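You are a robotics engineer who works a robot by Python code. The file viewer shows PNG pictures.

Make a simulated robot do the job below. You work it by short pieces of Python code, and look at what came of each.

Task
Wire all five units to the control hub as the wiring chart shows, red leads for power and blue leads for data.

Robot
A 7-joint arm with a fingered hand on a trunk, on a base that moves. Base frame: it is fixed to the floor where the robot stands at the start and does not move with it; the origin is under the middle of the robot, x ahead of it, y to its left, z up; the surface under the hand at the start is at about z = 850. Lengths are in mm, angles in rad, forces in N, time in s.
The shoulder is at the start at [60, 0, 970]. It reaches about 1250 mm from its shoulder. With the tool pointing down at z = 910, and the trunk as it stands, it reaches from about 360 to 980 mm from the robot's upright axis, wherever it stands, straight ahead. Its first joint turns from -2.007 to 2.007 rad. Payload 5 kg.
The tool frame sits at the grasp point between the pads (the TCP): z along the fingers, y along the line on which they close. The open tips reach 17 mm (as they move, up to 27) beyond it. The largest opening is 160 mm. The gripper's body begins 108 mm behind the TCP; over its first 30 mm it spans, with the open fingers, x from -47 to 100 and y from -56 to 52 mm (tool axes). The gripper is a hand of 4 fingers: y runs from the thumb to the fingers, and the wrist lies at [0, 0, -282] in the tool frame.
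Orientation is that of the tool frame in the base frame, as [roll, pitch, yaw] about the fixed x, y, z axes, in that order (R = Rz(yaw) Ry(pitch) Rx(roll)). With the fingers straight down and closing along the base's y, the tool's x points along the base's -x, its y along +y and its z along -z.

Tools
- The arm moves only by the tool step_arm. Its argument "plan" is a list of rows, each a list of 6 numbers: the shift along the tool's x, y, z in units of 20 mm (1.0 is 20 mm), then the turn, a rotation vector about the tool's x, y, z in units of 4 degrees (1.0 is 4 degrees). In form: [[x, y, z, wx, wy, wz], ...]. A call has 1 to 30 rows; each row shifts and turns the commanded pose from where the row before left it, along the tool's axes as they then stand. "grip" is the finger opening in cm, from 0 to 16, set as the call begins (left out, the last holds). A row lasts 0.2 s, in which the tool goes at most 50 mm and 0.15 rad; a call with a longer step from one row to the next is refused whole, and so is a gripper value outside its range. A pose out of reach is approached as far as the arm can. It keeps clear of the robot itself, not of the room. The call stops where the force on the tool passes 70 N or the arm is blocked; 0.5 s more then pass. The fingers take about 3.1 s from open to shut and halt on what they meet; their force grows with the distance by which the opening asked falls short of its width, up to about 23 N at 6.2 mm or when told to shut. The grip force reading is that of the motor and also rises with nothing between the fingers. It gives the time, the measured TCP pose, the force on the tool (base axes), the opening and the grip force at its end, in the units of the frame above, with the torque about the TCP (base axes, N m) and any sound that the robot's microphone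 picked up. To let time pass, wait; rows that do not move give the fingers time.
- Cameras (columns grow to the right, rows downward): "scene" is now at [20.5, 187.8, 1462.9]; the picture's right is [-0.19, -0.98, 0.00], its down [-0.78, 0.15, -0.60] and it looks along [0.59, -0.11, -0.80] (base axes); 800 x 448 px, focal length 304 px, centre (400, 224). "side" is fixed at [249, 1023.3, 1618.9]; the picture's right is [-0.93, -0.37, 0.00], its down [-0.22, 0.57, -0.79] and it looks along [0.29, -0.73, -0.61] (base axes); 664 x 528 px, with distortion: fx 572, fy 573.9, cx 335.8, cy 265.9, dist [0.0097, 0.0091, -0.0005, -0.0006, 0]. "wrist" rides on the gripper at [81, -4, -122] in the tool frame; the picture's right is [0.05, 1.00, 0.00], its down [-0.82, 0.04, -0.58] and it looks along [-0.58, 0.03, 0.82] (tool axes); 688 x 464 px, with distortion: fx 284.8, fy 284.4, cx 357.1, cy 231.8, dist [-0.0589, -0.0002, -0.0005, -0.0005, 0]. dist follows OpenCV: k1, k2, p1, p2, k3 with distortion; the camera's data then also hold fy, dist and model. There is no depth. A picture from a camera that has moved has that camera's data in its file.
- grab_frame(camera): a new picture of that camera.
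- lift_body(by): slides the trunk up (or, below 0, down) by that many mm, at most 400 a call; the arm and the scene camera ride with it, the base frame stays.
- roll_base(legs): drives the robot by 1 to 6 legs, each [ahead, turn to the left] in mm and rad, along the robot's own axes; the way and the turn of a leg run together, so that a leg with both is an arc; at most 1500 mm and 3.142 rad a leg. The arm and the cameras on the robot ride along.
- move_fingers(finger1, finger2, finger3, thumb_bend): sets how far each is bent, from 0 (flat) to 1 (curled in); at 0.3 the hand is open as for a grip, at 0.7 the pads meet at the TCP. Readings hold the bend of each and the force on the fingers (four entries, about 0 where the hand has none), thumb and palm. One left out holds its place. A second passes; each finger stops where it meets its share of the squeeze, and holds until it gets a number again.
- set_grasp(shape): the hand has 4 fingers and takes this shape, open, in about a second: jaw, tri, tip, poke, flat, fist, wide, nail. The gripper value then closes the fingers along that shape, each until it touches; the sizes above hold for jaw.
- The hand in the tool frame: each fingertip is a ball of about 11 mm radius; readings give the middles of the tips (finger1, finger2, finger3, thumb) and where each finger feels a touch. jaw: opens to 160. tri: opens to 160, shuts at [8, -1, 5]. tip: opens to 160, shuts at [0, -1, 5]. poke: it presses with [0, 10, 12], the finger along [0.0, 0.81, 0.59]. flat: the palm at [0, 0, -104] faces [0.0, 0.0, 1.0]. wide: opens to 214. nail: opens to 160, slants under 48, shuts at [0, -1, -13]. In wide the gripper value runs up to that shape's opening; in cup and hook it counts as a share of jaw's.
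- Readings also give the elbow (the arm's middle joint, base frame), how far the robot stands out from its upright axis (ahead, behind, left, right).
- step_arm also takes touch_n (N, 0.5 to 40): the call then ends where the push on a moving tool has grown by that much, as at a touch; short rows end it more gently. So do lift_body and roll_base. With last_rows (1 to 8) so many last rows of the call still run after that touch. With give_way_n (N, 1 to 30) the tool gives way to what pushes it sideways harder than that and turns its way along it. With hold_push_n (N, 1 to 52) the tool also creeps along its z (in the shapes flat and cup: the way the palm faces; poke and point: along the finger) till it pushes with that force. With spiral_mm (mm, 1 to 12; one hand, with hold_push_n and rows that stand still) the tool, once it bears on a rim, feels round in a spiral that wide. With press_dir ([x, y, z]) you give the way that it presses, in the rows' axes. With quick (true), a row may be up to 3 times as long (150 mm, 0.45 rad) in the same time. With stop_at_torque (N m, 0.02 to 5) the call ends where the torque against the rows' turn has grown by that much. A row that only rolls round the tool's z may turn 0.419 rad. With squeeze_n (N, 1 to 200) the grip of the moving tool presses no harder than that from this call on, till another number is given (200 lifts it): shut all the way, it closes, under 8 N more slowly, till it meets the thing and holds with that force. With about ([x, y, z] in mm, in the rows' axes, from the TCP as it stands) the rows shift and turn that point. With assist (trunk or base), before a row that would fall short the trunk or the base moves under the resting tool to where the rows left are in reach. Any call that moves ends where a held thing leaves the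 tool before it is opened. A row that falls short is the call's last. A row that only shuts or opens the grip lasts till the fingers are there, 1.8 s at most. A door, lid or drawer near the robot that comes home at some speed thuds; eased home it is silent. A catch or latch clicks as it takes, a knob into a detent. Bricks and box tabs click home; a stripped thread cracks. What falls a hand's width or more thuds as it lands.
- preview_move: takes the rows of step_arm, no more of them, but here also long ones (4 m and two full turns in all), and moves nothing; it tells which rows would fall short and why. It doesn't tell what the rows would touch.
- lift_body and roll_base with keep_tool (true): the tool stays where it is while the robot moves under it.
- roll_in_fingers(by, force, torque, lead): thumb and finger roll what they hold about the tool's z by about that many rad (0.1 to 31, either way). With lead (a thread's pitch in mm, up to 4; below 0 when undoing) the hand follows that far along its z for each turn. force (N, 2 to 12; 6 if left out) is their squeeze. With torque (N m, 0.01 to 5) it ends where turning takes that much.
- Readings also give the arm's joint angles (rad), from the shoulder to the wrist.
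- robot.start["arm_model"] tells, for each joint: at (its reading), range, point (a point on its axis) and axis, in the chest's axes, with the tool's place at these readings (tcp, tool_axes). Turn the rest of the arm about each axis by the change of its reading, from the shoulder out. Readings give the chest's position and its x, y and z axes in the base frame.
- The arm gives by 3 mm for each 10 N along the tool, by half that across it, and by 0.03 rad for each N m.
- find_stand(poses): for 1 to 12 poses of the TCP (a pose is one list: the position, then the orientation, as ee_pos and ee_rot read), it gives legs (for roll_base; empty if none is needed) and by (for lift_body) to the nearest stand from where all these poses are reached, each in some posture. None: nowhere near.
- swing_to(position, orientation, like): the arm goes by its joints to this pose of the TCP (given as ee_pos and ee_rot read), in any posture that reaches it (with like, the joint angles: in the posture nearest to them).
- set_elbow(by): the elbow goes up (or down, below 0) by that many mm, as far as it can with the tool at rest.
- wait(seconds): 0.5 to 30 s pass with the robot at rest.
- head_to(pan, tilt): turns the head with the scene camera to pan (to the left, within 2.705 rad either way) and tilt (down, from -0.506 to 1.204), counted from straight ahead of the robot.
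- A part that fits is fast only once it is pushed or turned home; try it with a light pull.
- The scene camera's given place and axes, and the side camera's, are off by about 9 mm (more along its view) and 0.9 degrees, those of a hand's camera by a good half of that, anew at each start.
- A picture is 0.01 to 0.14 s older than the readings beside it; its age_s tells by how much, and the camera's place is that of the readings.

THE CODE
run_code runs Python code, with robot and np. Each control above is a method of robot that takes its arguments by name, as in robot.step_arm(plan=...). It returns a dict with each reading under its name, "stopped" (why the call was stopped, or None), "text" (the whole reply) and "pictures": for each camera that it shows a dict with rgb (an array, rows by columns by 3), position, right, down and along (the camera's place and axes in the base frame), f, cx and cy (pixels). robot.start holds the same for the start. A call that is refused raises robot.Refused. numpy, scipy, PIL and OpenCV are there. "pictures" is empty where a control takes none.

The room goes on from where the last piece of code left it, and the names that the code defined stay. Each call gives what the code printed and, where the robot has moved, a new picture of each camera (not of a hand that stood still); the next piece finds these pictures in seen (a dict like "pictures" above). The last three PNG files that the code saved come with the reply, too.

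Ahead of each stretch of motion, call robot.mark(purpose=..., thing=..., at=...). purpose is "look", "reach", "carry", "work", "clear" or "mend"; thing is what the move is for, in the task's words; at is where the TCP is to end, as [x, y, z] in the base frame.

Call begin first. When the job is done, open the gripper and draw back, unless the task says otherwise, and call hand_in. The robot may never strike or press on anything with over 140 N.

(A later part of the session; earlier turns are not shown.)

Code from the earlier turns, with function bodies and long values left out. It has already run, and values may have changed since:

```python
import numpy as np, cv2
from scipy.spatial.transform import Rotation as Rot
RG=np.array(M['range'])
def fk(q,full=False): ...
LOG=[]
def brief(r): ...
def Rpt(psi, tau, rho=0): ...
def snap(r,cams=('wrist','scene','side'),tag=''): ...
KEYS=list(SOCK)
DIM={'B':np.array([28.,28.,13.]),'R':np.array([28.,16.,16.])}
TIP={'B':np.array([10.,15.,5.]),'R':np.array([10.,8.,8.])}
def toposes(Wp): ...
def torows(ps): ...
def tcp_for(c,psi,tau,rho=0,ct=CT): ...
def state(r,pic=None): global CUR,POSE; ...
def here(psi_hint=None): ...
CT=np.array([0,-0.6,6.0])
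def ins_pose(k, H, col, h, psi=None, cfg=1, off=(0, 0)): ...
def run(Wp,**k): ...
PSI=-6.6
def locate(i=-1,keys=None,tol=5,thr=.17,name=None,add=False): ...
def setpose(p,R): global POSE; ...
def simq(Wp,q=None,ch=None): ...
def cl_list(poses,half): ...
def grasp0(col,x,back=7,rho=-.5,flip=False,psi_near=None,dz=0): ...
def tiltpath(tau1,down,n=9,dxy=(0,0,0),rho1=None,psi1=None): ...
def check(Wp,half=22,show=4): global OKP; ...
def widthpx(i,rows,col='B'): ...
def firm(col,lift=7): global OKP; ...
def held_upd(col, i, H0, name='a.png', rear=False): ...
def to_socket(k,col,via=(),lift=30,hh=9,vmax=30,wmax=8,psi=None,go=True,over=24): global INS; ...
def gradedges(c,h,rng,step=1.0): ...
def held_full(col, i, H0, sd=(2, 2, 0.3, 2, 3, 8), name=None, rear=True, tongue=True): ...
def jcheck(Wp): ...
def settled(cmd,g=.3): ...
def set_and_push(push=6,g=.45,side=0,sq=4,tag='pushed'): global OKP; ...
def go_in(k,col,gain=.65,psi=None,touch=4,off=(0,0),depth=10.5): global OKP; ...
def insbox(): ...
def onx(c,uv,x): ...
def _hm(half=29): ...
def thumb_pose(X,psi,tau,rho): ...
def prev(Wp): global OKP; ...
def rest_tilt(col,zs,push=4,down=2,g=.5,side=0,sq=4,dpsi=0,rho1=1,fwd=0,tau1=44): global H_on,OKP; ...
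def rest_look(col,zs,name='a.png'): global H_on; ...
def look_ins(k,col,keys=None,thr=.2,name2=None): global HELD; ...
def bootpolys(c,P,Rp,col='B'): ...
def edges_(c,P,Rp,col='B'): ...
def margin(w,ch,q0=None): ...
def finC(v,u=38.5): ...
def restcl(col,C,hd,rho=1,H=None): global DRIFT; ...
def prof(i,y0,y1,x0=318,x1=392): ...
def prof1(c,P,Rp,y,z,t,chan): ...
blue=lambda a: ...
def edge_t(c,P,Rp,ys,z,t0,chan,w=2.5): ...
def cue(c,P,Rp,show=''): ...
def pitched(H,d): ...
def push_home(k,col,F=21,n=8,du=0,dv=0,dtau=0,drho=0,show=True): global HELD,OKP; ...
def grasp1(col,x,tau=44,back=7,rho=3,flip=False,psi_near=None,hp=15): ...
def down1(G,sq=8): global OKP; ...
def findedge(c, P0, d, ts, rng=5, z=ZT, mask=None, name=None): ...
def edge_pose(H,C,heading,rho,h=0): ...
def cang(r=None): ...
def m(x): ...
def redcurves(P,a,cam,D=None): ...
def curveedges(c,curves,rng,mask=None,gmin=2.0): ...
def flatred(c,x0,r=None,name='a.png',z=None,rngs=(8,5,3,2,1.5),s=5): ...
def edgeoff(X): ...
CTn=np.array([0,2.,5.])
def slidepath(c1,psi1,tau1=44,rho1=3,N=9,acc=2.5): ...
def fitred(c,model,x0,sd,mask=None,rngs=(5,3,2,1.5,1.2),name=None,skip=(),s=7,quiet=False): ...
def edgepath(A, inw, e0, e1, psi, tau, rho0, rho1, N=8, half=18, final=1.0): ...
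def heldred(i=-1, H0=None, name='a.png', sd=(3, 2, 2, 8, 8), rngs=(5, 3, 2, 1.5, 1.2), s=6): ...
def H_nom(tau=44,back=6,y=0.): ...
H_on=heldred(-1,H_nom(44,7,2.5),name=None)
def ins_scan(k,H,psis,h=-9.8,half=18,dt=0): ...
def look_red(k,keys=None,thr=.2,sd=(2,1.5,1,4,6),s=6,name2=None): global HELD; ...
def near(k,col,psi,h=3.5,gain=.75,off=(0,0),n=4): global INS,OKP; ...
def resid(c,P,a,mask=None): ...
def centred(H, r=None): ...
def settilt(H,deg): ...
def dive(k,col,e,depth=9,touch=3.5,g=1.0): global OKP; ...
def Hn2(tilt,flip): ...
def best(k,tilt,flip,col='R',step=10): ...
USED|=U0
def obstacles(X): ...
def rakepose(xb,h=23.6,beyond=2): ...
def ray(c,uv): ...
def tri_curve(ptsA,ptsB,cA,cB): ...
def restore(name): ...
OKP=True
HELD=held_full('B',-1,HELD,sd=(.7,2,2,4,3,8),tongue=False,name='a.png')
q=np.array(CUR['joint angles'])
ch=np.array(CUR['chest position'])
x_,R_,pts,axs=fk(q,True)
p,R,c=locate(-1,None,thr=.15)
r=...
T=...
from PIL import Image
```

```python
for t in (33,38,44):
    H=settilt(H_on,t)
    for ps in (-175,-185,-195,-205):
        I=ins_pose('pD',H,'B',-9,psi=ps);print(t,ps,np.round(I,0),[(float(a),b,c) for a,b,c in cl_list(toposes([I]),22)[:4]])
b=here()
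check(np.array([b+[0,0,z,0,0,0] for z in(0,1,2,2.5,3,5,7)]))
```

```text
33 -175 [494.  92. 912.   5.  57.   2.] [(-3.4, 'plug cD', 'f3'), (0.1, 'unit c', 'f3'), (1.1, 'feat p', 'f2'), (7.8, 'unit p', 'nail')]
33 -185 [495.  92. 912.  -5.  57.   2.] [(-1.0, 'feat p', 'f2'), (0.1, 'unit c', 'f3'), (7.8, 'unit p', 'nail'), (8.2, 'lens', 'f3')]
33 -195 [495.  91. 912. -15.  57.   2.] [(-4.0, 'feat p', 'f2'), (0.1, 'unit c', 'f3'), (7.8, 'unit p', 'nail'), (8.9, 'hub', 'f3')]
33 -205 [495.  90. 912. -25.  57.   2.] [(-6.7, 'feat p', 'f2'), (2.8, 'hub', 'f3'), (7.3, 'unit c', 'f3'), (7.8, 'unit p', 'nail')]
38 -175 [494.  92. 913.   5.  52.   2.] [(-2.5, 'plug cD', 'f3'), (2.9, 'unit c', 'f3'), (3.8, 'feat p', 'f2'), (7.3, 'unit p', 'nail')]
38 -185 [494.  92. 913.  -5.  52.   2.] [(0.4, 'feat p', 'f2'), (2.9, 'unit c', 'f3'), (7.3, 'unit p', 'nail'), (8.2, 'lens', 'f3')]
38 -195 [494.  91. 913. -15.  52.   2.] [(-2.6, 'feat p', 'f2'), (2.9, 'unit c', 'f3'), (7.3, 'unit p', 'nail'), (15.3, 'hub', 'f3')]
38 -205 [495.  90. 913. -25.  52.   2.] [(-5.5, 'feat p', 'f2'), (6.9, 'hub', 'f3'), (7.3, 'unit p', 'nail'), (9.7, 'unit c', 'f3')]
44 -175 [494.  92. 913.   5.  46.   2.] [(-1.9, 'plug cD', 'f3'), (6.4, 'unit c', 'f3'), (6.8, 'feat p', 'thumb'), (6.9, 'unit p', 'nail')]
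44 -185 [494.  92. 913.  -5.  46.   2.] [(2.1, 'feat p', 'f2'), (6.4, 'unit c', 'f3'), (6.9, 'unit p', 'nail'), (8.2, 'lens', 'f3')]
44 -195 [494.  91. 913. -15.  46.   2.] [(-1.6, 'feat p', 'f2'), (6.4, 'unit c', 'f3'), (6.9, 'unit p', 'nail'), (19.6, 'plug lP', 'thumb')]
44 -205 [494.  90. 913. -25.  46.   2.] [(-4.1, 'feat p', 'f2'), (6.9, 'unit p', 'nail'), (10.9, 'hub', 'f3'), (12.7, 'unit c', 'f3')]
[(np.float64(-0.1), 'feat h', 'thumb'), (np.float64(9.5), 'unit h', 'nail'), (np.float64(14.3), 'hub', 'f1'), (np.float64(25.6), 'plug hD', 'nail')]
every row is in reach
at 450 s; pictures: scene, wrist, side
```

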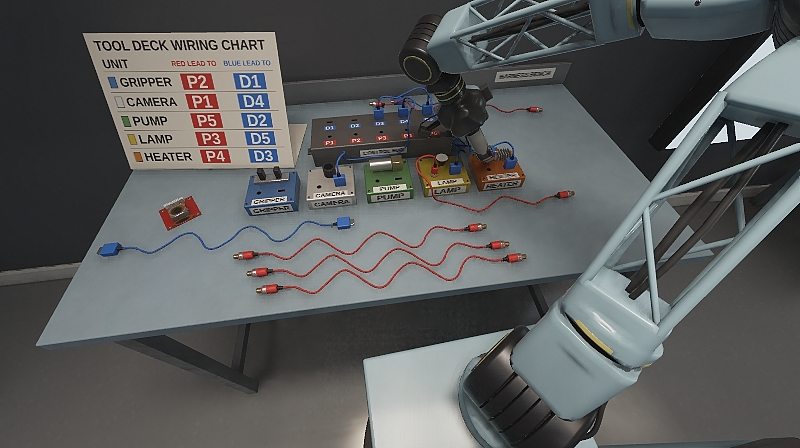

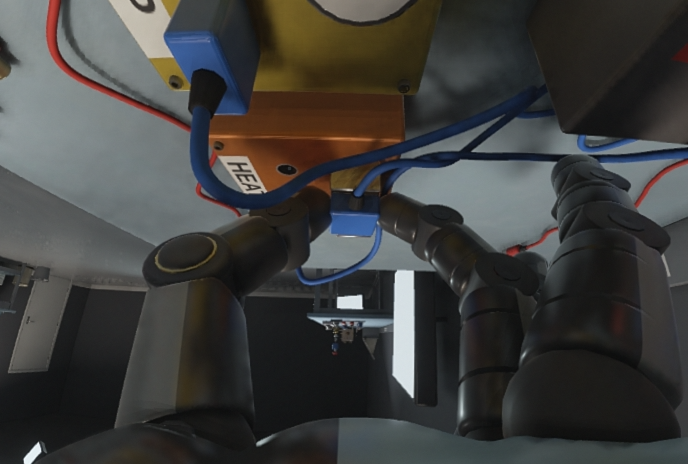

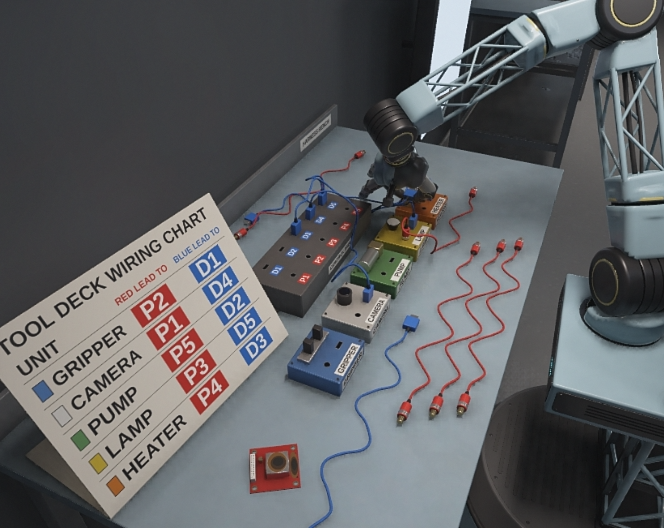

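```python
for t in (33,38,44):
    H=settilt(H_on,t)
    for ps in (-3.3,):
        I=ins_pose('pD',H,'B',-9,psi=ps);print(t,ps,np.round(I,0),[(float(a),b,c) for a,b,c in cl_list(toposes([I]),22)[:5]])
print(RG)
print({k:v for k,v in CUR.items() if k not in('pictures','text')})
```

```text
33 -3.3 [ 484.   88.  912. -183.   57.    2.] [(0.1, 'unit l', 'f3'), (7.8, 'unit p', 'nail'), (11.4, 'feat p', 'nail'), (15.1, 'plug lD', 'f3'), (26.4, 'plug lP', 'f2')]
38 -3.3 [ 484.   88.  913. -183.   52.    2.] [(2.9, 'unit l', 'f3'), (7.3, 'unit p', 'nail'), (11.6, 'feat p', 'nail'), (16.0, 'plug lD', 'f3'), (26.4, 'plug lP', 'f2')]
44 -3.3 [ 485.   88.  913. -183.   46.    2.] [(6.4, 'unit l', 'f3'), (6.9, 'unit p', 'nail'), (11.9, 'feat p', 'nail'), (16.7, 'plug lD', 'f3'), (26.4, 'plug lP', 'f2')]
[[-1.95  1.95]
 [-0.31  2.71]
 [-2.57  2.57]
 [ 0.03  2.57]
 [-2.86  2.86]
 [-2.01  2.01]
 [-3.    3.  ]]
{'stopped': None, 'time_s': 449.9, 'ee_pos': [515.2, -127.3, 916.0], 'ee_rot': [3.129, 0.594, 1.479], 'force': [-0.6, -0.5, 0.6], 'ft_torque': [-0.01, -0.01, 0.04], 'opening': 22.1, 'grasp_force': 4.0, 'shape': 'tip', 'bend': [0.18, 0.65, 0.19, 0.64], 'finger forces': [0.1, 3.1, 0.1, 0.0, 3.1, 0.1], 'fingertips': [[29.7, 105.4, -0.7], [-0.1, 20.0, 6.6], [-30.0, 104.0, -1.1], [0.3, -22.9, 3.5]], 'touch': [None, [0.6, 11.8, 4.9], None, [0.5, -13.8, 4.7]], 'joint angles': [1.08, 0.524, 1.452, 2.063, -1.03, 1.513, 0.853], 'elbow': [168.3, -205.6, 1331.9], 'out of reach, approached as far as the arm can': 'row 1', 'trunk travel left (down, up)': [-256.0, 734.0], 'robot x, y, heading': [-43.0, 0.1, -0.009], 'stands out': [681.0, 310.0, 350.0, 350.0], 'chest position': [-43.2, -1.8, 901.8], 'chest axes': [[1.0, -0.0095, 0.0], [0.0095, 1.0, 0.0], [0.0, 0.0, 1.0]], 'head pan, tilt': [-0.19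, 0.925]}
at 450 s; pictures: none, as the robot has not moved
```

```python
W=tiltpath(-45,.3,n=5,psi1=here()[3]-6);check(W)
robot.mark(purpose='work',thing='blue lead: tilt its plug in the pinch',at=W[-1][:3].round().tolist())
r=run(W,pics=False);print(r.get('touch'),r.get('out of reach, approached as far as the arm can'))
snap(r,cams=('wrist',),tag='tilted');rest_look('B',904.9)
```

```text
[(np.float64(-1.4), 'feat h', 'thumb'), (np.float64(8.6), 'unit h', 'nail'), (np.float64(12.2), 'hub', 'f1'), (np.float64(25.1), 'plug hD', 'nail')]
would fall short: row 3 (row 3: the arm would meet the robot's body; short by 1.0 mm and 0.052 rad; another posture of the arm reaches the last pose; with assist the robot looks for a place from which the rows are in reach)
Traceback (most recent call last):
  File "code245", line 3, in <module>
    r=run(W,pics=False);print(r.get('touch'),r.get('out of reach, approached as far as the arm can'))
  File "code34", line 12, in run
    if not OKP: raise RuntimeError('preview not clean')
                ^^^^^^^^^^^^^^^^^^^^^^^^^^^^^^^^^^^^^^^
RuntimeError: preview not clean
at 450 s; pictures: scene, wrist, side
```

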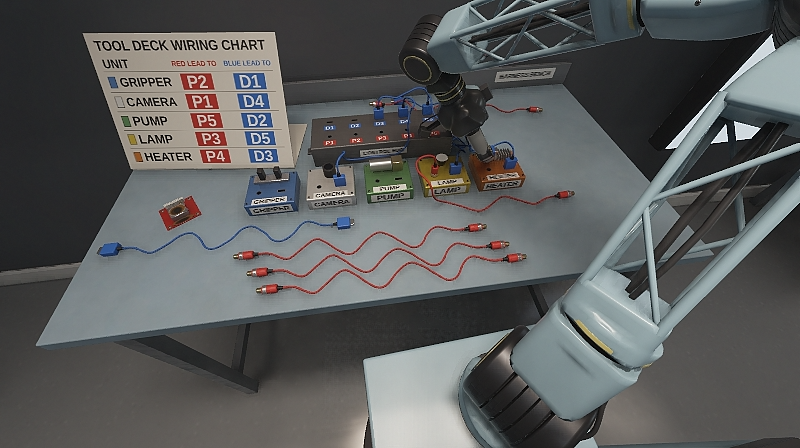

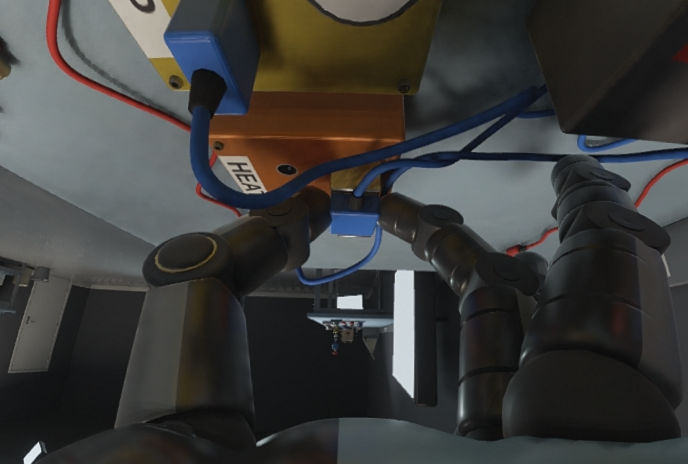

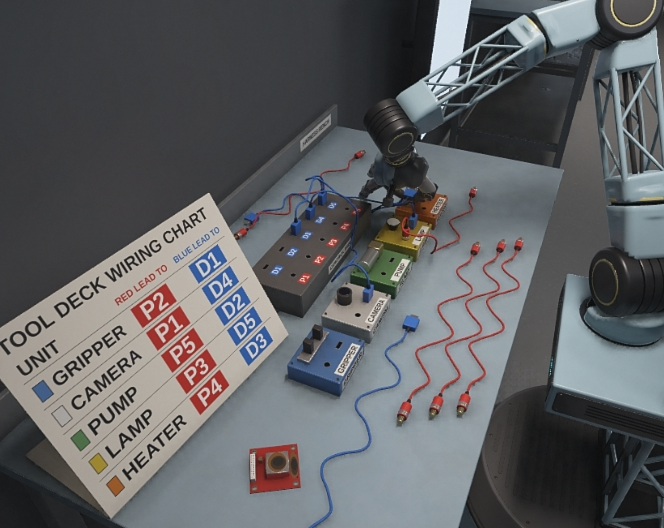

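```python
def pv(W):
    return robot.preview_move(plan=torows(toposes(W)))['text'].split('\n')[0]
for tau1,dp,n,rho in((-45,-6,6,None),(-45,-8,7,None),(-45,-10,7,None),(-43,-6,6,None),(-43,-8,6,None),(-44,-4,8,None),(-44,0,10,None),(-44,4,6,None),(-44,8,6,None)):
    W=tiltpath(tau1,.3,n=n,psi1=here()[3]+dp,rho1=rho);Q,E=simq(W);print(tau1,dp,n,pv(W)[:110],np.round(Q[-1],2))
```

```text
-45 -6 6 every row is in reach [ 0.86  0.54  1.26  2.03 -1.08  1.67  1.01]
-45 -8 7 every row is in reach [ 0.85  0.55  1.25  2.01 -1.07  1.69  1.03]
-45 -10 7 every row is in reach [ 0.84  0.56  1.24  2.   -1.05  1.7   1.05]
-43 -6 6 every row is in reach [ 0.89  0.54  1.29  2.03 -1.07  1.65  0.99]
-43 -8 6 every row is in reach [ 0.88  0.55  1.27  2.01 -1.05  1.66  1.01]
-44 -4 8 every row is in reach [ 0.89  0.53  1.29  2.04 -1.09  1.64  0.98]
-44 0 10 every row is in reach [ 0.92  0.52  1.32  2.08 -1.12  1.61  0.94]
-44 4 6 every row is in reach [ 0.96  0.51  1.36  2.11 -1.14  1.57  0.9 ]
-44 8 6 every row is in reach [ 1.    0.49  1.4   2.14 -1.17  1.54  0.86]
at 450 s; pictures: scene, wrist, side
```

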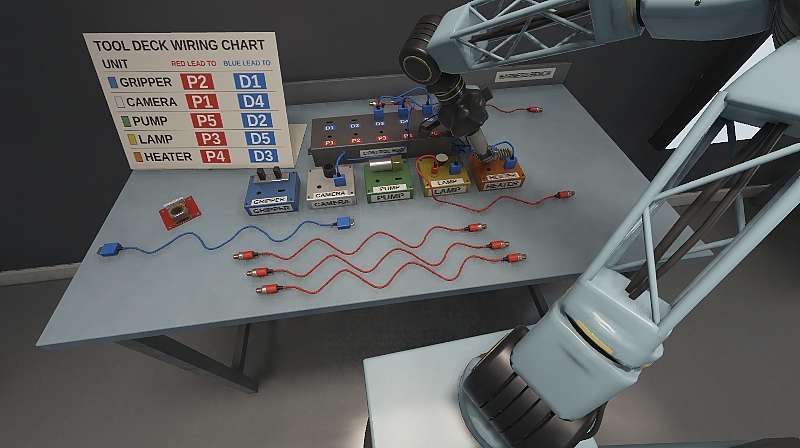

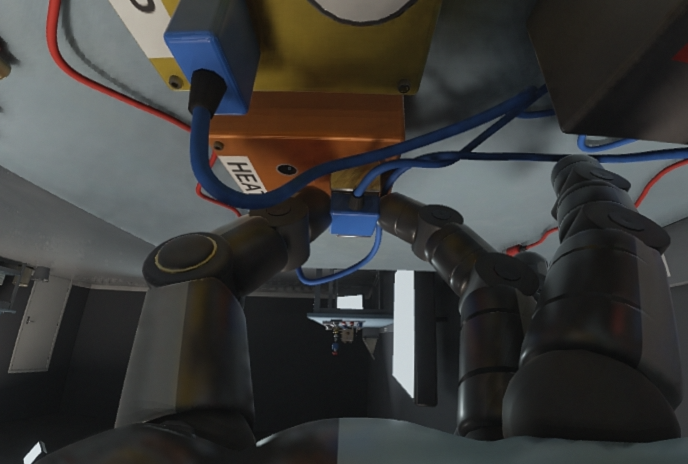

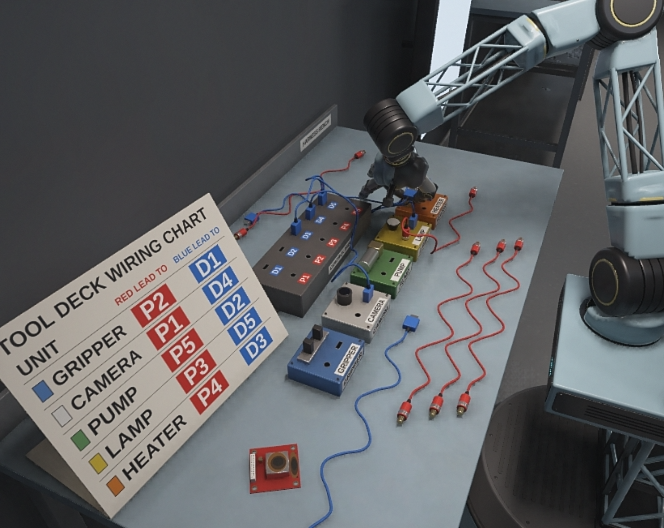

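```python
W=tiltpath(-44.5,.3,n=9,psi1=here()[3]-1);check(W)
robot.mark(purpose='work',thing='blue lead: tilt its plug in the pinch',at=W[-1][:3].round().tolist())
r=run(W,pics=False);print(r.get('touch'),r.get('out of reach, approached as far as the arm can'))
snap(r,cams=('wrist',),tag='tilted');rest_look('B',904.9)
```

```text
[(np.float64(-1.2), 'feat h', 'thumb'), (np.float64(7.2), 'hub', 'f1'), (np.float64(8.6), 'unit h', 'nail'), (np.float64(19.7), 'plug lP', 'cam')]
every row is in reach
t 451.8 stop None pos [ 515.2 -127.3  916. ] psi/tau/roll [-94.9 -34.    0.6] F [-0.6 -0.5  0.4] open 22.1 gf 3.7
  bend [0.18, 0.65, 0.19, 0.64] ff [0.1, 3.0, 0.0, 0.0, 3.1, 0.0] tips [-0.1, 20.0, 6.6] [0.3, -22.9, 3.5] q [ 1.08  0.52  1.45  2.06 -1.03  1.51  0.85]
  miss [-1.83  0.77  0.84  0.94 10.49 -0.02] []
[None, [0.2, 11.6, 4.8], None, [-0.4, -14.4, 4.3]] None
locate [ 1.22  0.96  0.42 -0.93  1.09  0.  ] {'hP': (np.float64(0.06), [0.0, 0.0])}
full [ 0.01 -1.41  0.09  0.68 -2.22 -1.77  0.  ] held [-6.35 -2.29 10.24] axis [-0.84 -0.04  0.53] w [-0.03  1.    0.02] 56 0 err 0.12
pinch height 6.6 plug ypr [-97.07  -1.75   0.71] tips [array([-8. , 22. , -0.3]), array([ -8.5, -20.9,   2.2])] lowest -0.2
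at 452 s; pictures: scene, wrist, side, a.png
```

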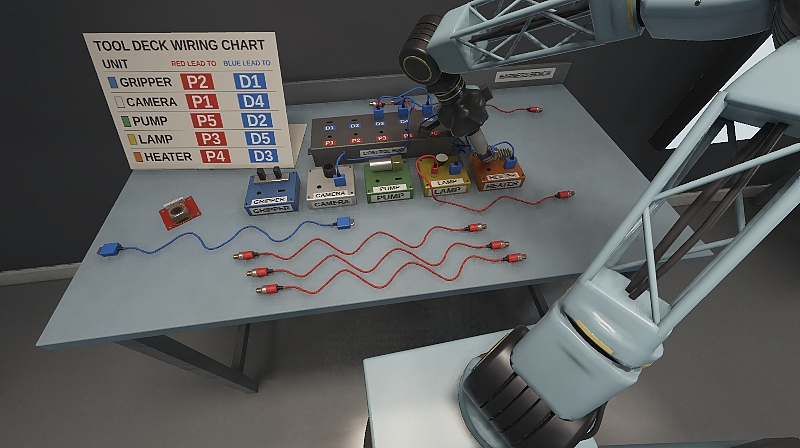

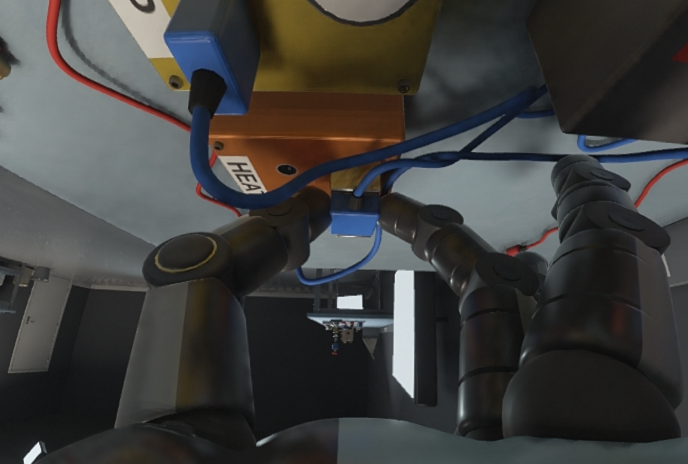

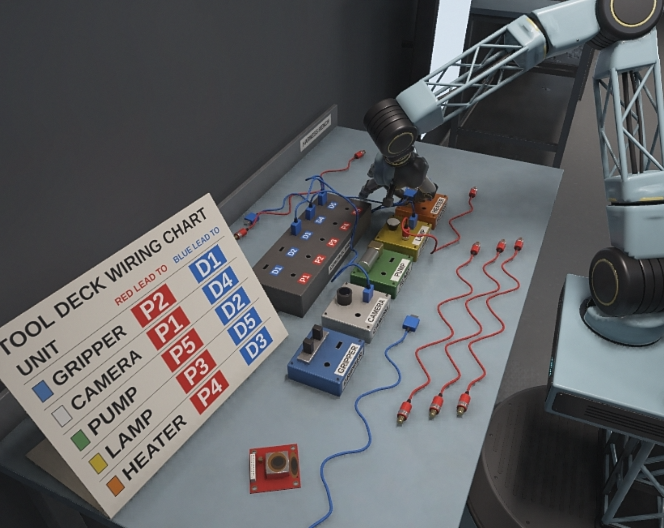

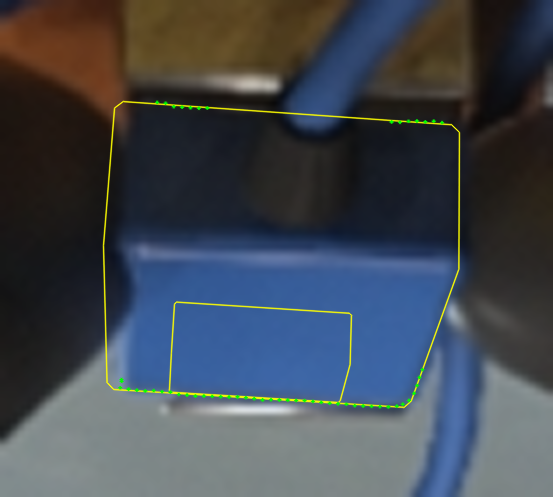

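```python
print(r['text']);print(np.round(torows(toposes(W)),2))
print(LOG[-2]['r']['text'][:1500])
```

```text
time_s: 451.8
ee_pos: [515.2, -127.3, 916.0]
ee_rot: [3.129, 0.594, 1.479]
force: [-0.6, -0.5, 0.4]
ft_torque: [-0.02, -0.02, -0.01]
opening: 22.1
grasp_force: 3.7
shape: tip
bend: [0.18, 0.65, 0.19, 0.64]
finger forces: [0.1, 3.0, 0.0, 0.0, 3.1, 0.0]
fingertips: [[29.7, 105.4, -0.7], [-0.1, 20.0, 6.6], [-30.0, 104.0, -1.1], [0.3, -22.9, 3.5]]
touch: [-, [0.2, 11.6, 4.8], -, [-0.4, -14.4, 4.3]]
joint angles: [1.08, 0.524, 1.452, 2.063, -1.03, 1.513, 0.853]
elbow: [168.3, -205.6, 1331.9]
joints allow a turn about the tool's z of: [0.0, -2.094]
trunk travel left (down, up): [-256.0, 734.0]
robot x, y, heading: [-43.0, 0.1, -0.009]
stands out: [681.0, 310.0, 350.0, 350.0]
chest position: [-43.2, -1.8, 901.8]
chest axes: [[1.0, -0.0095, 0.0], [0.0095, 1.0, 0.0], [0.0, 0.0, 1.0]]
head pan, tilt: [-0.19, 0.925]
[[ 0.    0.    0.    0.01 -0.19  0.02]
 [ 0.01  0.    0.    0.01 -0.26  0.02]
 [ 0.01  0.    0.    0.02 -0.32  0.02]
 [ 0.01  0.    0.    0.02 -0.35  0.03]
 [ 0.01  0.    0.    0.02 -0.36  0.03]
 [ 0.01  0.    0.    0.02 -0.35  0.03]
 [ 0.01  0.    0.    0.02 -0.32  0.02]
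 [ 0.01  0.    0.    0.02 -0.26  0.02]
 [ 0.    0.    0.    0.01 -0.19  0.01]]
time_s: 449.9
ee_pos: [515.2, -127.3, 916.0]
ee_rot: [3.129, 0.594, 1.479]
force: [-0.6, -0.5, 0.6]
ft_torque: [-0.01, -0.01, 0.04]
opening: 22.1
grasp_force: 4.0
shape: tip
bend: [0.18, 0.65, 0.19, 0.64]
finger forces: [0.1, 3.1, 0.1, 0.0, 3.1, 0.1]
fingertips: [[29.7, 105.4, -0.7], [-0.1, 20.0, 6.6], [-30.0, 104.0, -1.1], [0.3, -22.9, 3.5]]
touch: [-, [0.6, 11.8, 4.9], -, [0.5, -13.8, 4.7]]
joint angles: [1.08, 0.524, 1.452, 2.063, -1.03, 1.513, 0.853]
elbow: [168.3, -205.6, 1331.9]
out of reach, approached as far as the arm can: row 1
trunk travel left (down, up): [-256.0, 734.0]
robot x, y, heading: [-43.0, 0.1, -0.009]
stands out: [681.0, 310.0, 350.0, 350.0]
chest position: [-43.2, -1.8, 901.8]
chest axes: [[1.0, -0.0095, 0.0], [0.0095, 1.0, 0.0], [0.0, 0.0, 1.0]]
head pan, tilt: [-0.19, 0.925]
at 452 s; pictures: none, as the robot has not moved
```

```python
n=0
for i,L in enumerate(LOG):
    rr=L['r'];k=[q for q in rr if q.startswith('joints allow') or q.startswith('out of reach')]
    if k: print(i,L['tag'],{q[:12]:rr[q] for q in k},np.round(rr['joint angles'],2),rr['elbow'],rr['chest position']);n+=1
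q=np.array(CUR['joint angles']);x,Rr,pts,axs=fk(q,True);print(np.round(pts+CUR['chest position']),np.round(axs,2))
```

```text
hover rake B2a {'joints allow': [0.873, -5.061]} [-0.44 -0.   -0.17  1.96 -0.3   0.89  2.14] [-97.8, 8.1, 1291.7] [-197.2, 0.9, 791.2]
101 rake touch {'joints allow': [0.698, -5.061]} [-0.44  0.02 -0.17  1.98 -0.31  0.85  2.16] [-88.3, 14.5, 1291.3] [-197.2, 0.9, 791.2]
102 raked {'joints allow': [0.698, -1.047]} [-0.45 -0.04 -0.16  2.05 -0.33  0.84  2.2 ] [-109.6, 7.4, 1292.3] [-197.2, 0.9, 791.2]
103 hover B2a {'joints allow': [0.0, -5.934]} [-0.4   0.08 -0.2   1.83 -0.    1.22  3.02] [-59.3, 23.4, 1283.8] [-197.2, 0.9, 791.2]
104 down {'joints allow': [0.0, -5.934]} [-0.39  0.1  -0.2   1.86  0.    1.18  2.95] [-51.6, 27.5, 1283.2] [-197.2, 0.9, 791.2]
105 pinched {'joints allow': [0.0, -5.934]} [-0.39  0.1  -0.2   1.86  0.    1.18  2.95] [-51.6, 27.5, 1283.2] [-197.3, 0.9, 791.3]
106 over rest {'joints allow': [3.316, -2.618]} [ 0.18  0.35 -0.07  1.39  0.03  1.41 -0.13] [66.6, -38.4, 1245.7] [-197.1, 0.8, 791.2]
107 tilted {'joints allow': [2.443, -3.491]} [-0.21  0.42 -0.18  1.5  -0.68  1.44  0.38] [99.0, 41.4, 1236.1] [-197.0, 1.0, 791.2]
109 hover D4 {'joints allow': [0.349, -5.061]} [-0.4   0.3  -0.38  1.63 -0.09  0.42  1.78] [41.8, 58.6, 1259.3] [-197.2, 0.9, 791.2]
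110 in D4 {'joints allow': [0.175, -5.411]} [-0.44  0.3  -0.42  1.67 -0.12  0.35  1.83] [40.9, 64.2, 1256.3] [-197.2, 0.9, 791.2]
111 look {'joints allow': [0.175, -5.411]} [-0.44  0.3  -0.42  1.67 -0.12  0.35  1.83] [40.9, 64.2, 1256.3] [-197.2, 0.9, 791.2]
112 home D4 {'joints allow': [0.0, -5.411]} [-0.45  0.3  -0.43  1.67 -0.13  0.35  1.83] [39.0, 64.6, 1255.8] [-197.4, 0.9, 791.3]
113 D4 again {'joints allow': [0.0, -5.411]} [-0.45  0.3  -0.43  1.68 -0.13  0.34  1.84] [40.0, 65.4, 1257.1] [-197.4, 0.9, 791.3]
114 home D4 {'joints allow': [0.0, -5.411]} [-0.46  0.31 -0.44  1.69 -0.13  0.31  1.84] [39.2, 66.8, 1252.6] [-199.2, 0.6, 792.2]
115 clear D4 {'joints allow': [0.0, -5.236]} [-0.51  0.13 -0.42  1.84 -0.38  0.37  2.06] [-37.3, 35.9, 1281.6] [-197.5, 0.2, 791.1]
117 hover {'joints allow': [1.745, -0.698]} [ 0.42  0.87 -0.5   0.86  0.39  1.48  1.35] [377.7, -188.4, 1190.8] [-43.7, -0.6, 901.0]
118 down {'joints allow': [1.745, -0.873]} [ 0.41  0.88 -0.5   0.94  0.39  1.4   1.34] [381.8, -184.7, 1189.5] [-43.6, -0.5, 900.9]
119 pinched {'joints allow': [1.745, -0.873]} [ 0.41  0.88 -0.5   0.94  0.39  1.4   1.34] [384.7, -186.3, 1186.6] [-43.7, -0.4, 901.0]
120 over rest {'joints allow': [3.142, -2.793]} [ 0.14  0.1  -0.13  1.96  0.02  1.09 -0.18] [108.8, -21.1, 1394.1] [-43.7, -0.4, 901.0]
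121 tilted {'joints allow': [4.014, 0.0]} [ 0.47  0.3  -0.16  1.93  0.71  1.42 -0.85] [179.7, -94.4, 1365.8] [-43.7, -0.4, 900.9]
123 hover D3 {'joints allow': [1.047, -3.142]} [-0.4   0.1  -0.21  2.16 -1.45  0.1   0.09] [105.0, 26.9, 1394.1] [-43.5, -0.3, 901.3]
124 in D3 {'joints allow': [2.269, -0.698]} [-0.37  0.12 -0.14  2.21 -2.09  0.21  0.73] [112.5, 30.2, 1390.4] [-43.7, -0.3, 901.2]
125 home D3 {'joints allow': [2.443, -0.524]} [-0.38  0.13 -0.16  2.2  -2.02  0.18  0.66] [115.1, 33.9, 1391.1] [-44.2, -0.3, 901.4]
126 clear D3 {'joints allow': [1.396, -2.967]} [-0.45  0.03 -0.2   2.2  -1.46  0.19  0.1 ] [72.3, 18.0, 1396.9] [-43.8, -0.4, 901.3]
127 hover {'joints allow': [0.698, -6.283]} [-0.4   1.01 -1.22  1.31  0.22  1.03  2.68] [431.3, 124.5, 1153.9] [-43.7, -0.5, 901.0]
128 down {'joints allow': [0.698, -6.283]} [-0.39  1.05 -1.2   1.33  0.24  0.98  2.7 ] [437.6, 128.4, 1134.6] [-43.7, -0.3, 901.0]
130 pressed {'joints allow': [0.698, -6.283]} [-0.4   1.04 -1.2   1.35  0.25  0.96  2.7 ] [439.1, 126.0, 1137.6] [-43.9, -0.2, 901.0]
131 lifted {'joints allow': [0.698, -6.283]} [-0.4   1.04 -1.2   1.34  0.24  0.97  2.7 ] [436.7, 126.1, 1141.2] [-43.6, -0.4, 901.0]
132 down {'joints allow': [0.698, -4.014]} [ 0.06  0.86 -0.81  1.13  0.62  1.35  2.41] [409.4, -58.0, 1204.7] [-43.6, -0.4, 900.9]
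133 pinched {'joints allow': [0.698, -4.014]} [ 0.06  0.86 -0.8   1.13  0.62  1.34  2.41] [407.6, -62.1, 1203.9] [-43.8, -0.4, 901.0]
134 lifted {'joints allow': [0.698, -4.189]} [ 0.06  0.85 -0.81  1.12  0.61  1.37  2.42] [406.2, -60.3, 1209.7] [-43.7, -0.4, 901.0]
135 over edge {'joints allow': [0.698, -4.538]} [ 0.07  0.89 -0.91  1.07  0.7   1.42  2.35] [422.4, -65.0, 1198.3] [-43.0, 0.3, 901.0]
136 down {'joints allow': [0.698, -6.283]} [-0.39  1.09 -1.26  1.33  0.34  0.98  2.61] [448.2, 125.2, 1120.3] [-43.1, 0.3, 901.0]
139 slid {'out of reach': "row 13 (row 13: the arm would meet the robot's body; short by 3.0 mm and 0.017 rad)", 'joints allow': [2.967, -0.175]} [0.73 0.31 0.09 2.03 0.13 0.03 1.31] [163.5, -127.2, 1364.9] [-43.1, 0.4, 901.0]
140 slid {'joints allow': [2.967, -3.316]} [ 1.61  0.66  0.98  1.79 -0.03  0.35  0.72] [36.4, -329.3, 1279.6] [-43.4, 0.2, 901.0]
141 edge {'joints allow': [2.618, -4.712]} [1.64 0.89 1.04 1.58 0.15 0.71 0.79] [19.8, -402.2, 1199.2] [-43.2, 0.1, 901.0]
143 drawn out {'joints allow': [1.571, -4.363]} [1.68 0.11 0.16 1.83 0.06 0.67 1.42] [11.4, -96.8, 1394.0] [-43.2, -0.0, 901.4]
144 hover lP {'joints allow': [0.175, -6.283]} [1.09 0.33 0.84 2.02 0.54 1.32 2.47] [130.0, -155.6, 1363.7] [-43.0, -1.5, 902.0]
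145 near lP {'joints allow': [0.0, -6.283]} [1.09 0.37 0.85 2.02 0.54 1.32 2.48] [139.1, -172.8, 1351.6] [-43.6, -0.9, 902.4]
146 in lP {'joints allow': [0.0, -6.283]} [1.08 0.39 0.84 2.03 0.54 1.31 2.48] [144.4, -178.1, 1353.7] [-43.5, -1.0, 902.3]
147 home lP {'joints allow': [0.0, -6.283]} [1.06 0.36 0.83 2.04 0.51 1.27 2.49] [141.1, -163.8, 1357.9] [-44.8, -1.2, 901.0]
148 clear lP {'joints allow': [0.0, -6.283]} [1.09 0.29 0.82 1.98 0.53 1.39 2.5 ] [123.1, -137.8, 1372.0] [-43.7, -0.5, 901.8]
149 hover rake {'joints allow': [0.873, -4.712]} [ 1.15  0.91  1.11  1.36 -0.83  0.66  1.61] [213.8, -359.4, 1194.8] [-43.7, -0.6, 901.6]
150 rake down {'joints allow': [0.524, -4.887]} [ 1.13  0.9   1.04  1.4  -0.86  0.58  1.68] [220.4, -354.3, 1196.7] [-43.7, -0.6, 901.5]
151 raked {'joints allow': [1.571, -4.887]} [ 1.26  0.81  1.06  1.59 -0.82  0.49  1.68] [166.0, -347.4, 1228.0] [-43.7, -0.6, 901.1]
152 raked {'joints allow': [1.92, -4.887]} [ 1.38  0.75  1.11  1.73 -0.81  0.44  1.68] [122.0, -343.0, 1255.2] [-43.8, -0.6, 901.0]
153 hover {'joints allow': [0.349, -1.571]} [ 1.08  1.16  1.51  1.03 -1.17  1.73  0.5 ] [267.1, -386.0, 1100.4] [-43.7, -0.6, 902.0]
154 down {'joints allow': [2.094, -3.491]} [ 1.1   1.19  1.51  1.1  -1.2   1.69  0.52] [259.8, -397.3, 1082.6] [-43.1, -0.5, 901.4]
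155 pinched {'joints allow': [2.269, -3.491]} [ 1.1   1.19  1.5   1.1  -1.2   1.69  0.52] [259.8, -397.3, 1082.6] [-43.2, -0.4, 901.4]
156 look {'joints allow': [2.269, -3.491]} [ 1.1   1.19  1.5   1.1  -1.2   1.69  0.52] [259.8, -397.3, 1082.6] [-43.2, -0.4, 901.4]
157 hover {'joints allow': [0.0, -3.491]} [ 1.08  1.06  1.31  1.07 -1.    1.6   0.45] [259.3, -374.3, 1131.4] [-43.2, -1.9, 901.5]
158 pinched {'joints allow': [0.524, -3.491]} [ 1.09  1.06  1.29  1.13 -1.    1.56  0.47] [252.9, -374.5, 1129.8] [-43.3, -1.8, 901.6]
159 lifted {'joints allow': [0.175, -3.491]} [ 1.08  1.04  1.29  1.1  -0.98  1.59  0.45] [257.8, -373.3, 1147.7] [-43.2, -2.0, 901.5]
160 over rest {'joints allow': [2.967, -3.84]} [ 1.43  0.76  1.73  1.97 -0.76  1.39  0.55] [103.4, -333.1, 1266.5] [-43.1, -1.9, 901.6]
161 tilted {'out of reach': "row 11 (row 11: the arm would meet the robot's body; short by 1.0 mm and 0.07 rad)", 'joints allow': [0.0, -2.094]} [ 1.08  0.52  1.45  2.06 -1.03  1.51  0.86] [168.3, -205.6, 1331.9] [-43.2, -1.7, 901.8]
162 elbow {'out of reach': 'row 1'} [ 1.08  0.52  1.45  2.06 -1.03  1.51  0.85] [168.3, -205.6, 1331.9] [-43.2, -1.8, 901.8]
163 tilted {'joints allow': [0.0, -2.094]} [ 1.08  0.52  1.45  2.06 -1.03  1.51  0.85] [168.3, -205.6, 1331.9] [-43.2, -1.8, 901.8]
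[[  17.   -2.  802.]
 [  17.   -2.  902.]
 [  52.  -68. 1032.]
 [ 174. -206. 1332.]
 [ 306. -135. 1295.]
 [ 526.   34. 1151.]
 [ 524.   -5. 1093.]] [[ 0.    0.   -1.  ]
 [ 0.88  0.47  0.  ]
 [ 0.24 -0.44  0.87]
 [-0.3   0.81  0.5 ]
 [ 0.7   0.54 -0.46]
 [-0.71  0.6  -0.37]
 [-0.03 -0.56 -0.83]]
at 452 s; pictures: none, as the robot has not moved
```

```python
b=here();c0=b[:3]+Rpt(*b[3:])@CT
def tw(dx=0,dy=0,dz=0,dp=0,dt=0,dr=0): return tcp_for(c0+[dx,dy,dz],b[3]+dp,b[4]+dt,b[5]+dr)
for kw in [dict(dz=15),dict(dz=-15),dict(dx=15),dict(dx=-15),dict(dy=15),dict(dy=-15),dict(dt=5),dict(dt=-5),dict(dp=5),dict(dp=-5),dict(dr=5),dict(dr=-5),dict(dp=5,dt=-5),dict(dp=8,dt=-3)]:
    W=np.array([b,tw(**kw)]);Q,E=simq(W);print(kw,pv(W)[:130],np.round(Q[-1]-Q[0],2))
```

```text
{'dz': 15} every row is in reach [ 0.02 -0.01  0.02 -0.02  0.01  0.01 -0.03]
{'dz': -15} every row is in reach [-0.02  0.02 -0.03  0.02 -0.02 -0.01  0.03]
{'dx': 15} would fall short: row 1 (row 1: the arm would meet the robot's body; short by 16.0 mm and 0.0 rad; another posture of the arm reac [-0.04  0.02 -0.03 -0.03 -0.02  0.01 -0.  ]
{'dx': -15} every row is in reach [ 0.04 -0.02  0.03  0.03  0.01 -0.02  0.  ]
{'dy': 15} would fall short: row 1 (row 1: the arm would meet the robot's body; short by 14.0 mm and 0.0 rad; another posture of the arm reac [-0.03  0.   -0.01 -0.    0.01  0.01  0.02]
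{'dy': -15} every row is in reach [ 0.03  0.    0.    0.   -0.01 -0.01 -0.02]
{'dt': 5} every row is in reach [ 0.07  0.02  0.05 -0.01  0.04 -0.04 -0.04]
{'dt': -5} would fall short: row 1 (row 1: the arm would meet the robot's body; short by 1.0 mm and 0.087 rad; another posture of the arm rea [-0.08 -0.01 -0.06  0.01 -0.04  0.04  0.04]
{'dp': 5} every row is in reach [ 0.04 -0.    0.04  0.03 -0.03 -0.03 -0.06]
{'dp': -5} would fall short: row 1 (row 1: the arm would meet the robot's body; short by 1.0 mm and 0.087 rad; another posture of the arm rea [-0.04  0.01 -0.05 -0.03  0.03  0.03  0.06]
{'dr': 5} every row is in reach [ 0.05 -0.03  0.04  0.05 -0.03 -0.07  0.06]
{'dr': -5} would fall short: row 1 (row 1: the arm would meet the robot's body; short by 1.0 mm and 0.087 rad; another posture of the arm rea [-0.05  0.03 -0.04 -0.05  0.03  0.07 -0.05]
{'dp': 5, 'dt': -5} would fall short: row 1 (row 1: the arm would meet the robot's body; short by 1.0 mm and 0.122 rad; another posture of the arm rea [-0.03 -0.02 -0.02  0.04 -0.07  0.   -0.01]
{'dp': 8, 'dt': -3} every row is in reach [ 0.03 -0.02  0.04  0.06 -0.08 -0.04 -0.06]
at 452 s; pictures: scene, wrist, side
```

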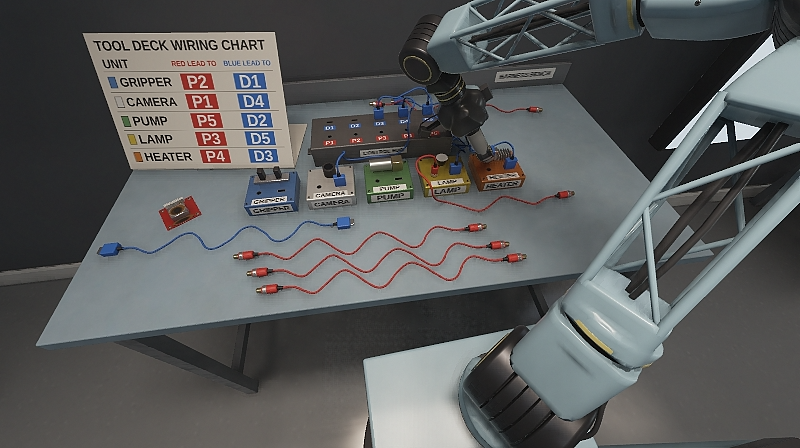

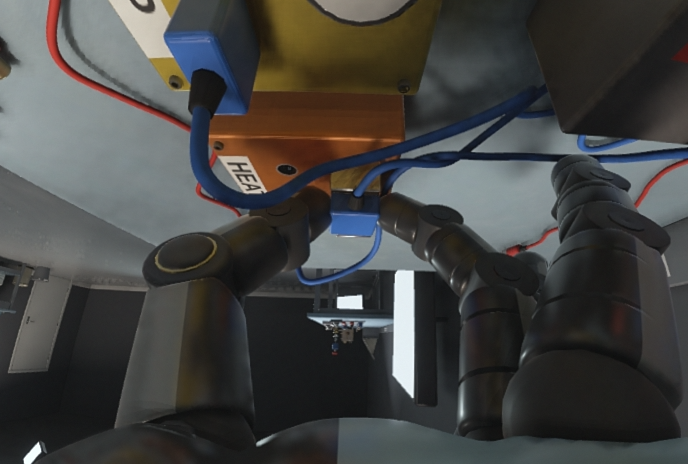

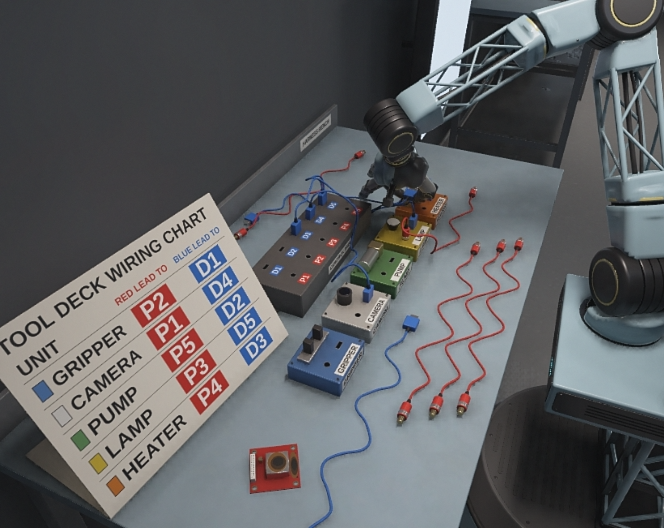

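```python
import linecache
ks=sorted([k for k in linecache.cache if k.startswith('code')],key=lambda s:int(s[4:]))
print([(i,round(L['r']['joint angles'][0],2),round(L['r']['joint angles'][1],2)) for i,L in enumerate(LOG) if 'joint angles' in L['r'] and L['r']['joint angles'][0]>.5])
b=here();c0=b[:3]+Rpt(*b[3:])@CT
def pvl(W):
    return robot.preview_move(plan=torows(toposes(W)))['text'].split('\n')[0]
for name,W in [('tilt11',[b,tw(dt=-11)]),('tilt 2x5.5',[b,tw(dt=-5.5),tw(dt=-11)]),('y200',[b,tw(dz=60),tw(dz=60,dy=200)]),
   ('y45x4',[b,tw(dz=45)]+[tw(dz=45,dy=45*k) for k in range(1,6)]),
   ('right,back',[b,tw(dz=45),tw(dz=90,dy=-400,dx=-100),tw(dz=90,dy=200,dx=100)]),
   ('untilt',[b,tw(dz=45),tw(dz=90,dt=34),tw(dz=90,dt=34,dy=300)]),
   ('up200',[b,tw(dz=200),tw(dz=200,dy=200)])]:
    print(name,pvl(np.array(W))[:400])
```

```text
[(139, 0.73, 0.31), (140, 1.61, 0.66), (141, 1.64, 0.89), (142, 1.64, 0.88), (143, 1.68, 0.11), (144, 1.09, 0.33), (145, 1.09, 0.37), (146, 1.08, 0.39), (147, 1.06, 0.36), (148, 1.09, 0.29), (149, 1.15, 0.91), (150, 1.13, 0.9), (151, 1.26, 0.81), (152, 1.38, 0.75), (153, 1.08, 1.16), (154, 1.1, 1.19), (155, 1.1, 1.19), (156, 1.1, 1.19), (157, 1.08, 1.06), (158, 1.09, 1.06), (159, 1.08, 1.04), (160, 1.43, 0.76), (161, 1.08, 0.52), (162, 1.08, 0.52), (163, 1.08, 0.52)]
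tilt11 would fall short: row 1 (row 1: the arm would meet the robot's body; short by 1.0 mm and 0.192 rad; another posture of the arm reaches the last pose; with assist the robot looks for a place from which the rows are in reach)
tilt 2x5.5 would fall short: row 1, 2 (row 1: the arm would meet the robot's body; short by 1.0 mm and 0.087 rad; another posture of the arm reaches the last pose; with assist the robot looks for a place from which the rows are in reach)
y200 would fall short: row 2 (row 2: the arm would meet the robot's body; short by 169.0 mm and 0.0 rad; another posture of the arm reaches the last pose; with assist the robot looks for a place from which the rows are in reach)
y45x4 would fall short: row 2, 3, 4, 5, 6 (row 2: the arm would meet the robot's body; short by 19.0 mm and 0.0 rad; another posture of the arm reaches the last pose; with assist the robot looks for a place from which the rows are in reach)
right,back would fall short: row 3 (row 3: the arm would meet the robot's body; short by 219.0 mm and 0.0 rad; another posture of the arm reaches the last pose; with assist the robot looks for a place from which the rows are in reach)
untilt would fall short: row 3 (row 3: the arm would meet the robot's body; short by 59.0 mm and 0.0 rad; another posture of the arm reaches the last pose; with assist the robot looks for a place from which the rows are in reach)
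up200 would fall short: row 2 (row 2: the arm would meet the robot's body; short by 118.0 mm and 0.0 rad; another posture of the arm reaches the last pose; with assist the robot looks for a place from which the rows are in reach)
at 452 s; pictures: scene, wrist, side
```

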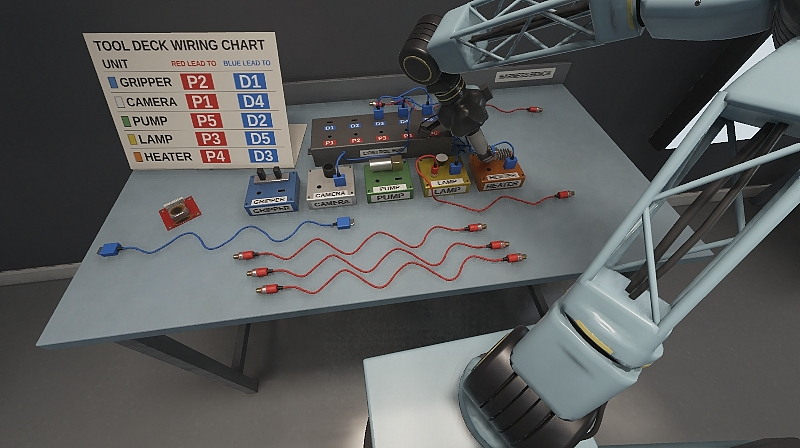

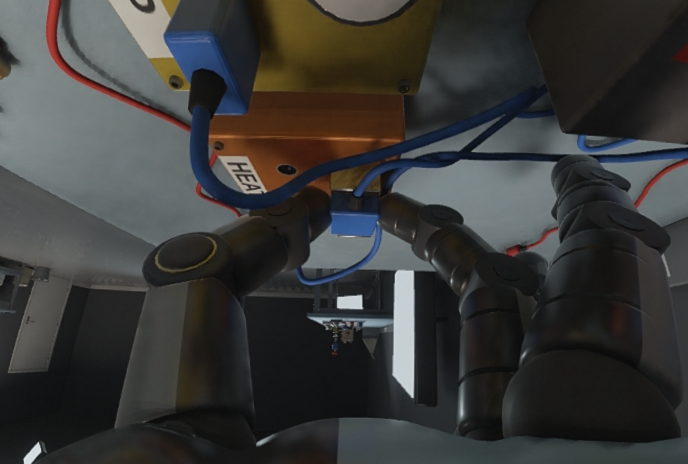

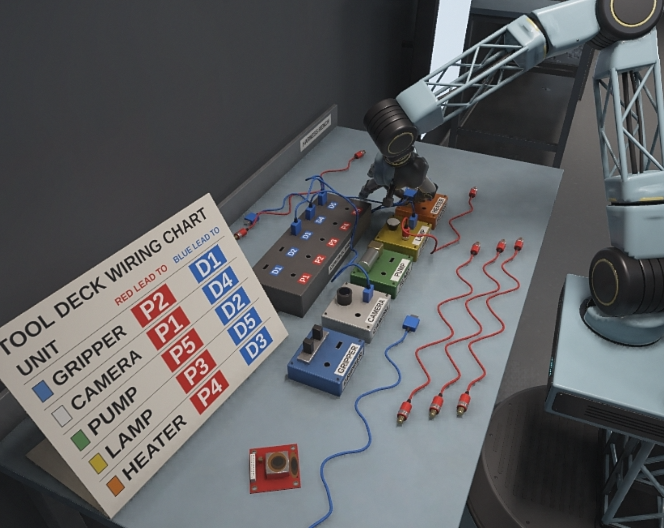

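```python
def swivel(q,ch,j1):
    q=np.array(q,float);p,R=fk(q)
    for a in np.linspace(q[0],j1,30):
        q[0]=a
        for _ in range(8):
            x,Rr,pts,axs=fk(q,True);e=np.r_[(p-x)/300,Rot.from_matrix(R@Rr.T).as_rotvec()];J=np.vstack([np.cross(axs,x-pts).T/300,axs.T])[:,1:]
            q[1:]+=np.linalg.lstsq(J,e,rcond=1e-4)[0]
    return q,fk(q,True)[2][3]+ch
ch=np.array(CUR['chest position'])
for j in(1.2,1.3,1.35,1.4):
    q,el=swivel(CUR['joint angles'],ch,j);print(np.round(q,2),np.round(el))
q,el=swivel(CUR['joint angles'],ch,1.36);by=float(el[2]-CUR['elbow'][2]);print('by',by)
robot.mark(purpose='mend',thing='arm posture, to finish tilting the blue plug',at=here()[:3].round().tolist())
r=state(robot.set_elbow(by=round(by)));brief(r);print(r['elbow'],[ (k,v) for k,v in r.items() if k.startswith('out of')])
b=here();W=tiltpath(-44.5,.3,n=3);print(pv(W))
```

```text
[    1.2  -2403.08  1238.88   -71.63 -3371.27  -156.08  3815.21] [  3. 139. 421.]
[    1.3    117.03  2901.82   -41.86 -3990.7    433.88   298.61] [-118.  347.  568.]
[    1.35   382.45   836.25   -53.89 -3477.61   181.02 -3916.6 ] [ -35.  337. 1267.]
[    1.4   -278.65   450.74   127.23 -1566.41  -116.87   527.87] [-95. 389. 609.]
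by -51.71060871488953
t 453.1 stop None pos [ 515.3 -127.2  915.9] psi/tau/roll [-94.9 -34.    0.6] F [-0.3 -0.4  0.5] open 22.1 gf 4.5
  bend [0.18, 0.65, 0.19, 0.64] ff [0.1, 3.2, 0.0, 0.0, 3.2, 0.0] tips [-0.1, 20.0, 6.6] [0.3, -22.9, 3.5] q [ 1.09  0.68  1.57  2.06 -1.12  1.66  0.94]
[196.6, -260.7, 1290.2] []
would fall short: row 2, 3 (row 2: the arm would meet the robot's body; short by 0.0 mm and 0.07 rad; another posture of the arm reaches the last pose; with assist the robot looks for a place from which the rows are in reach)
at 453 s; pictures: scene, wrist, side
```

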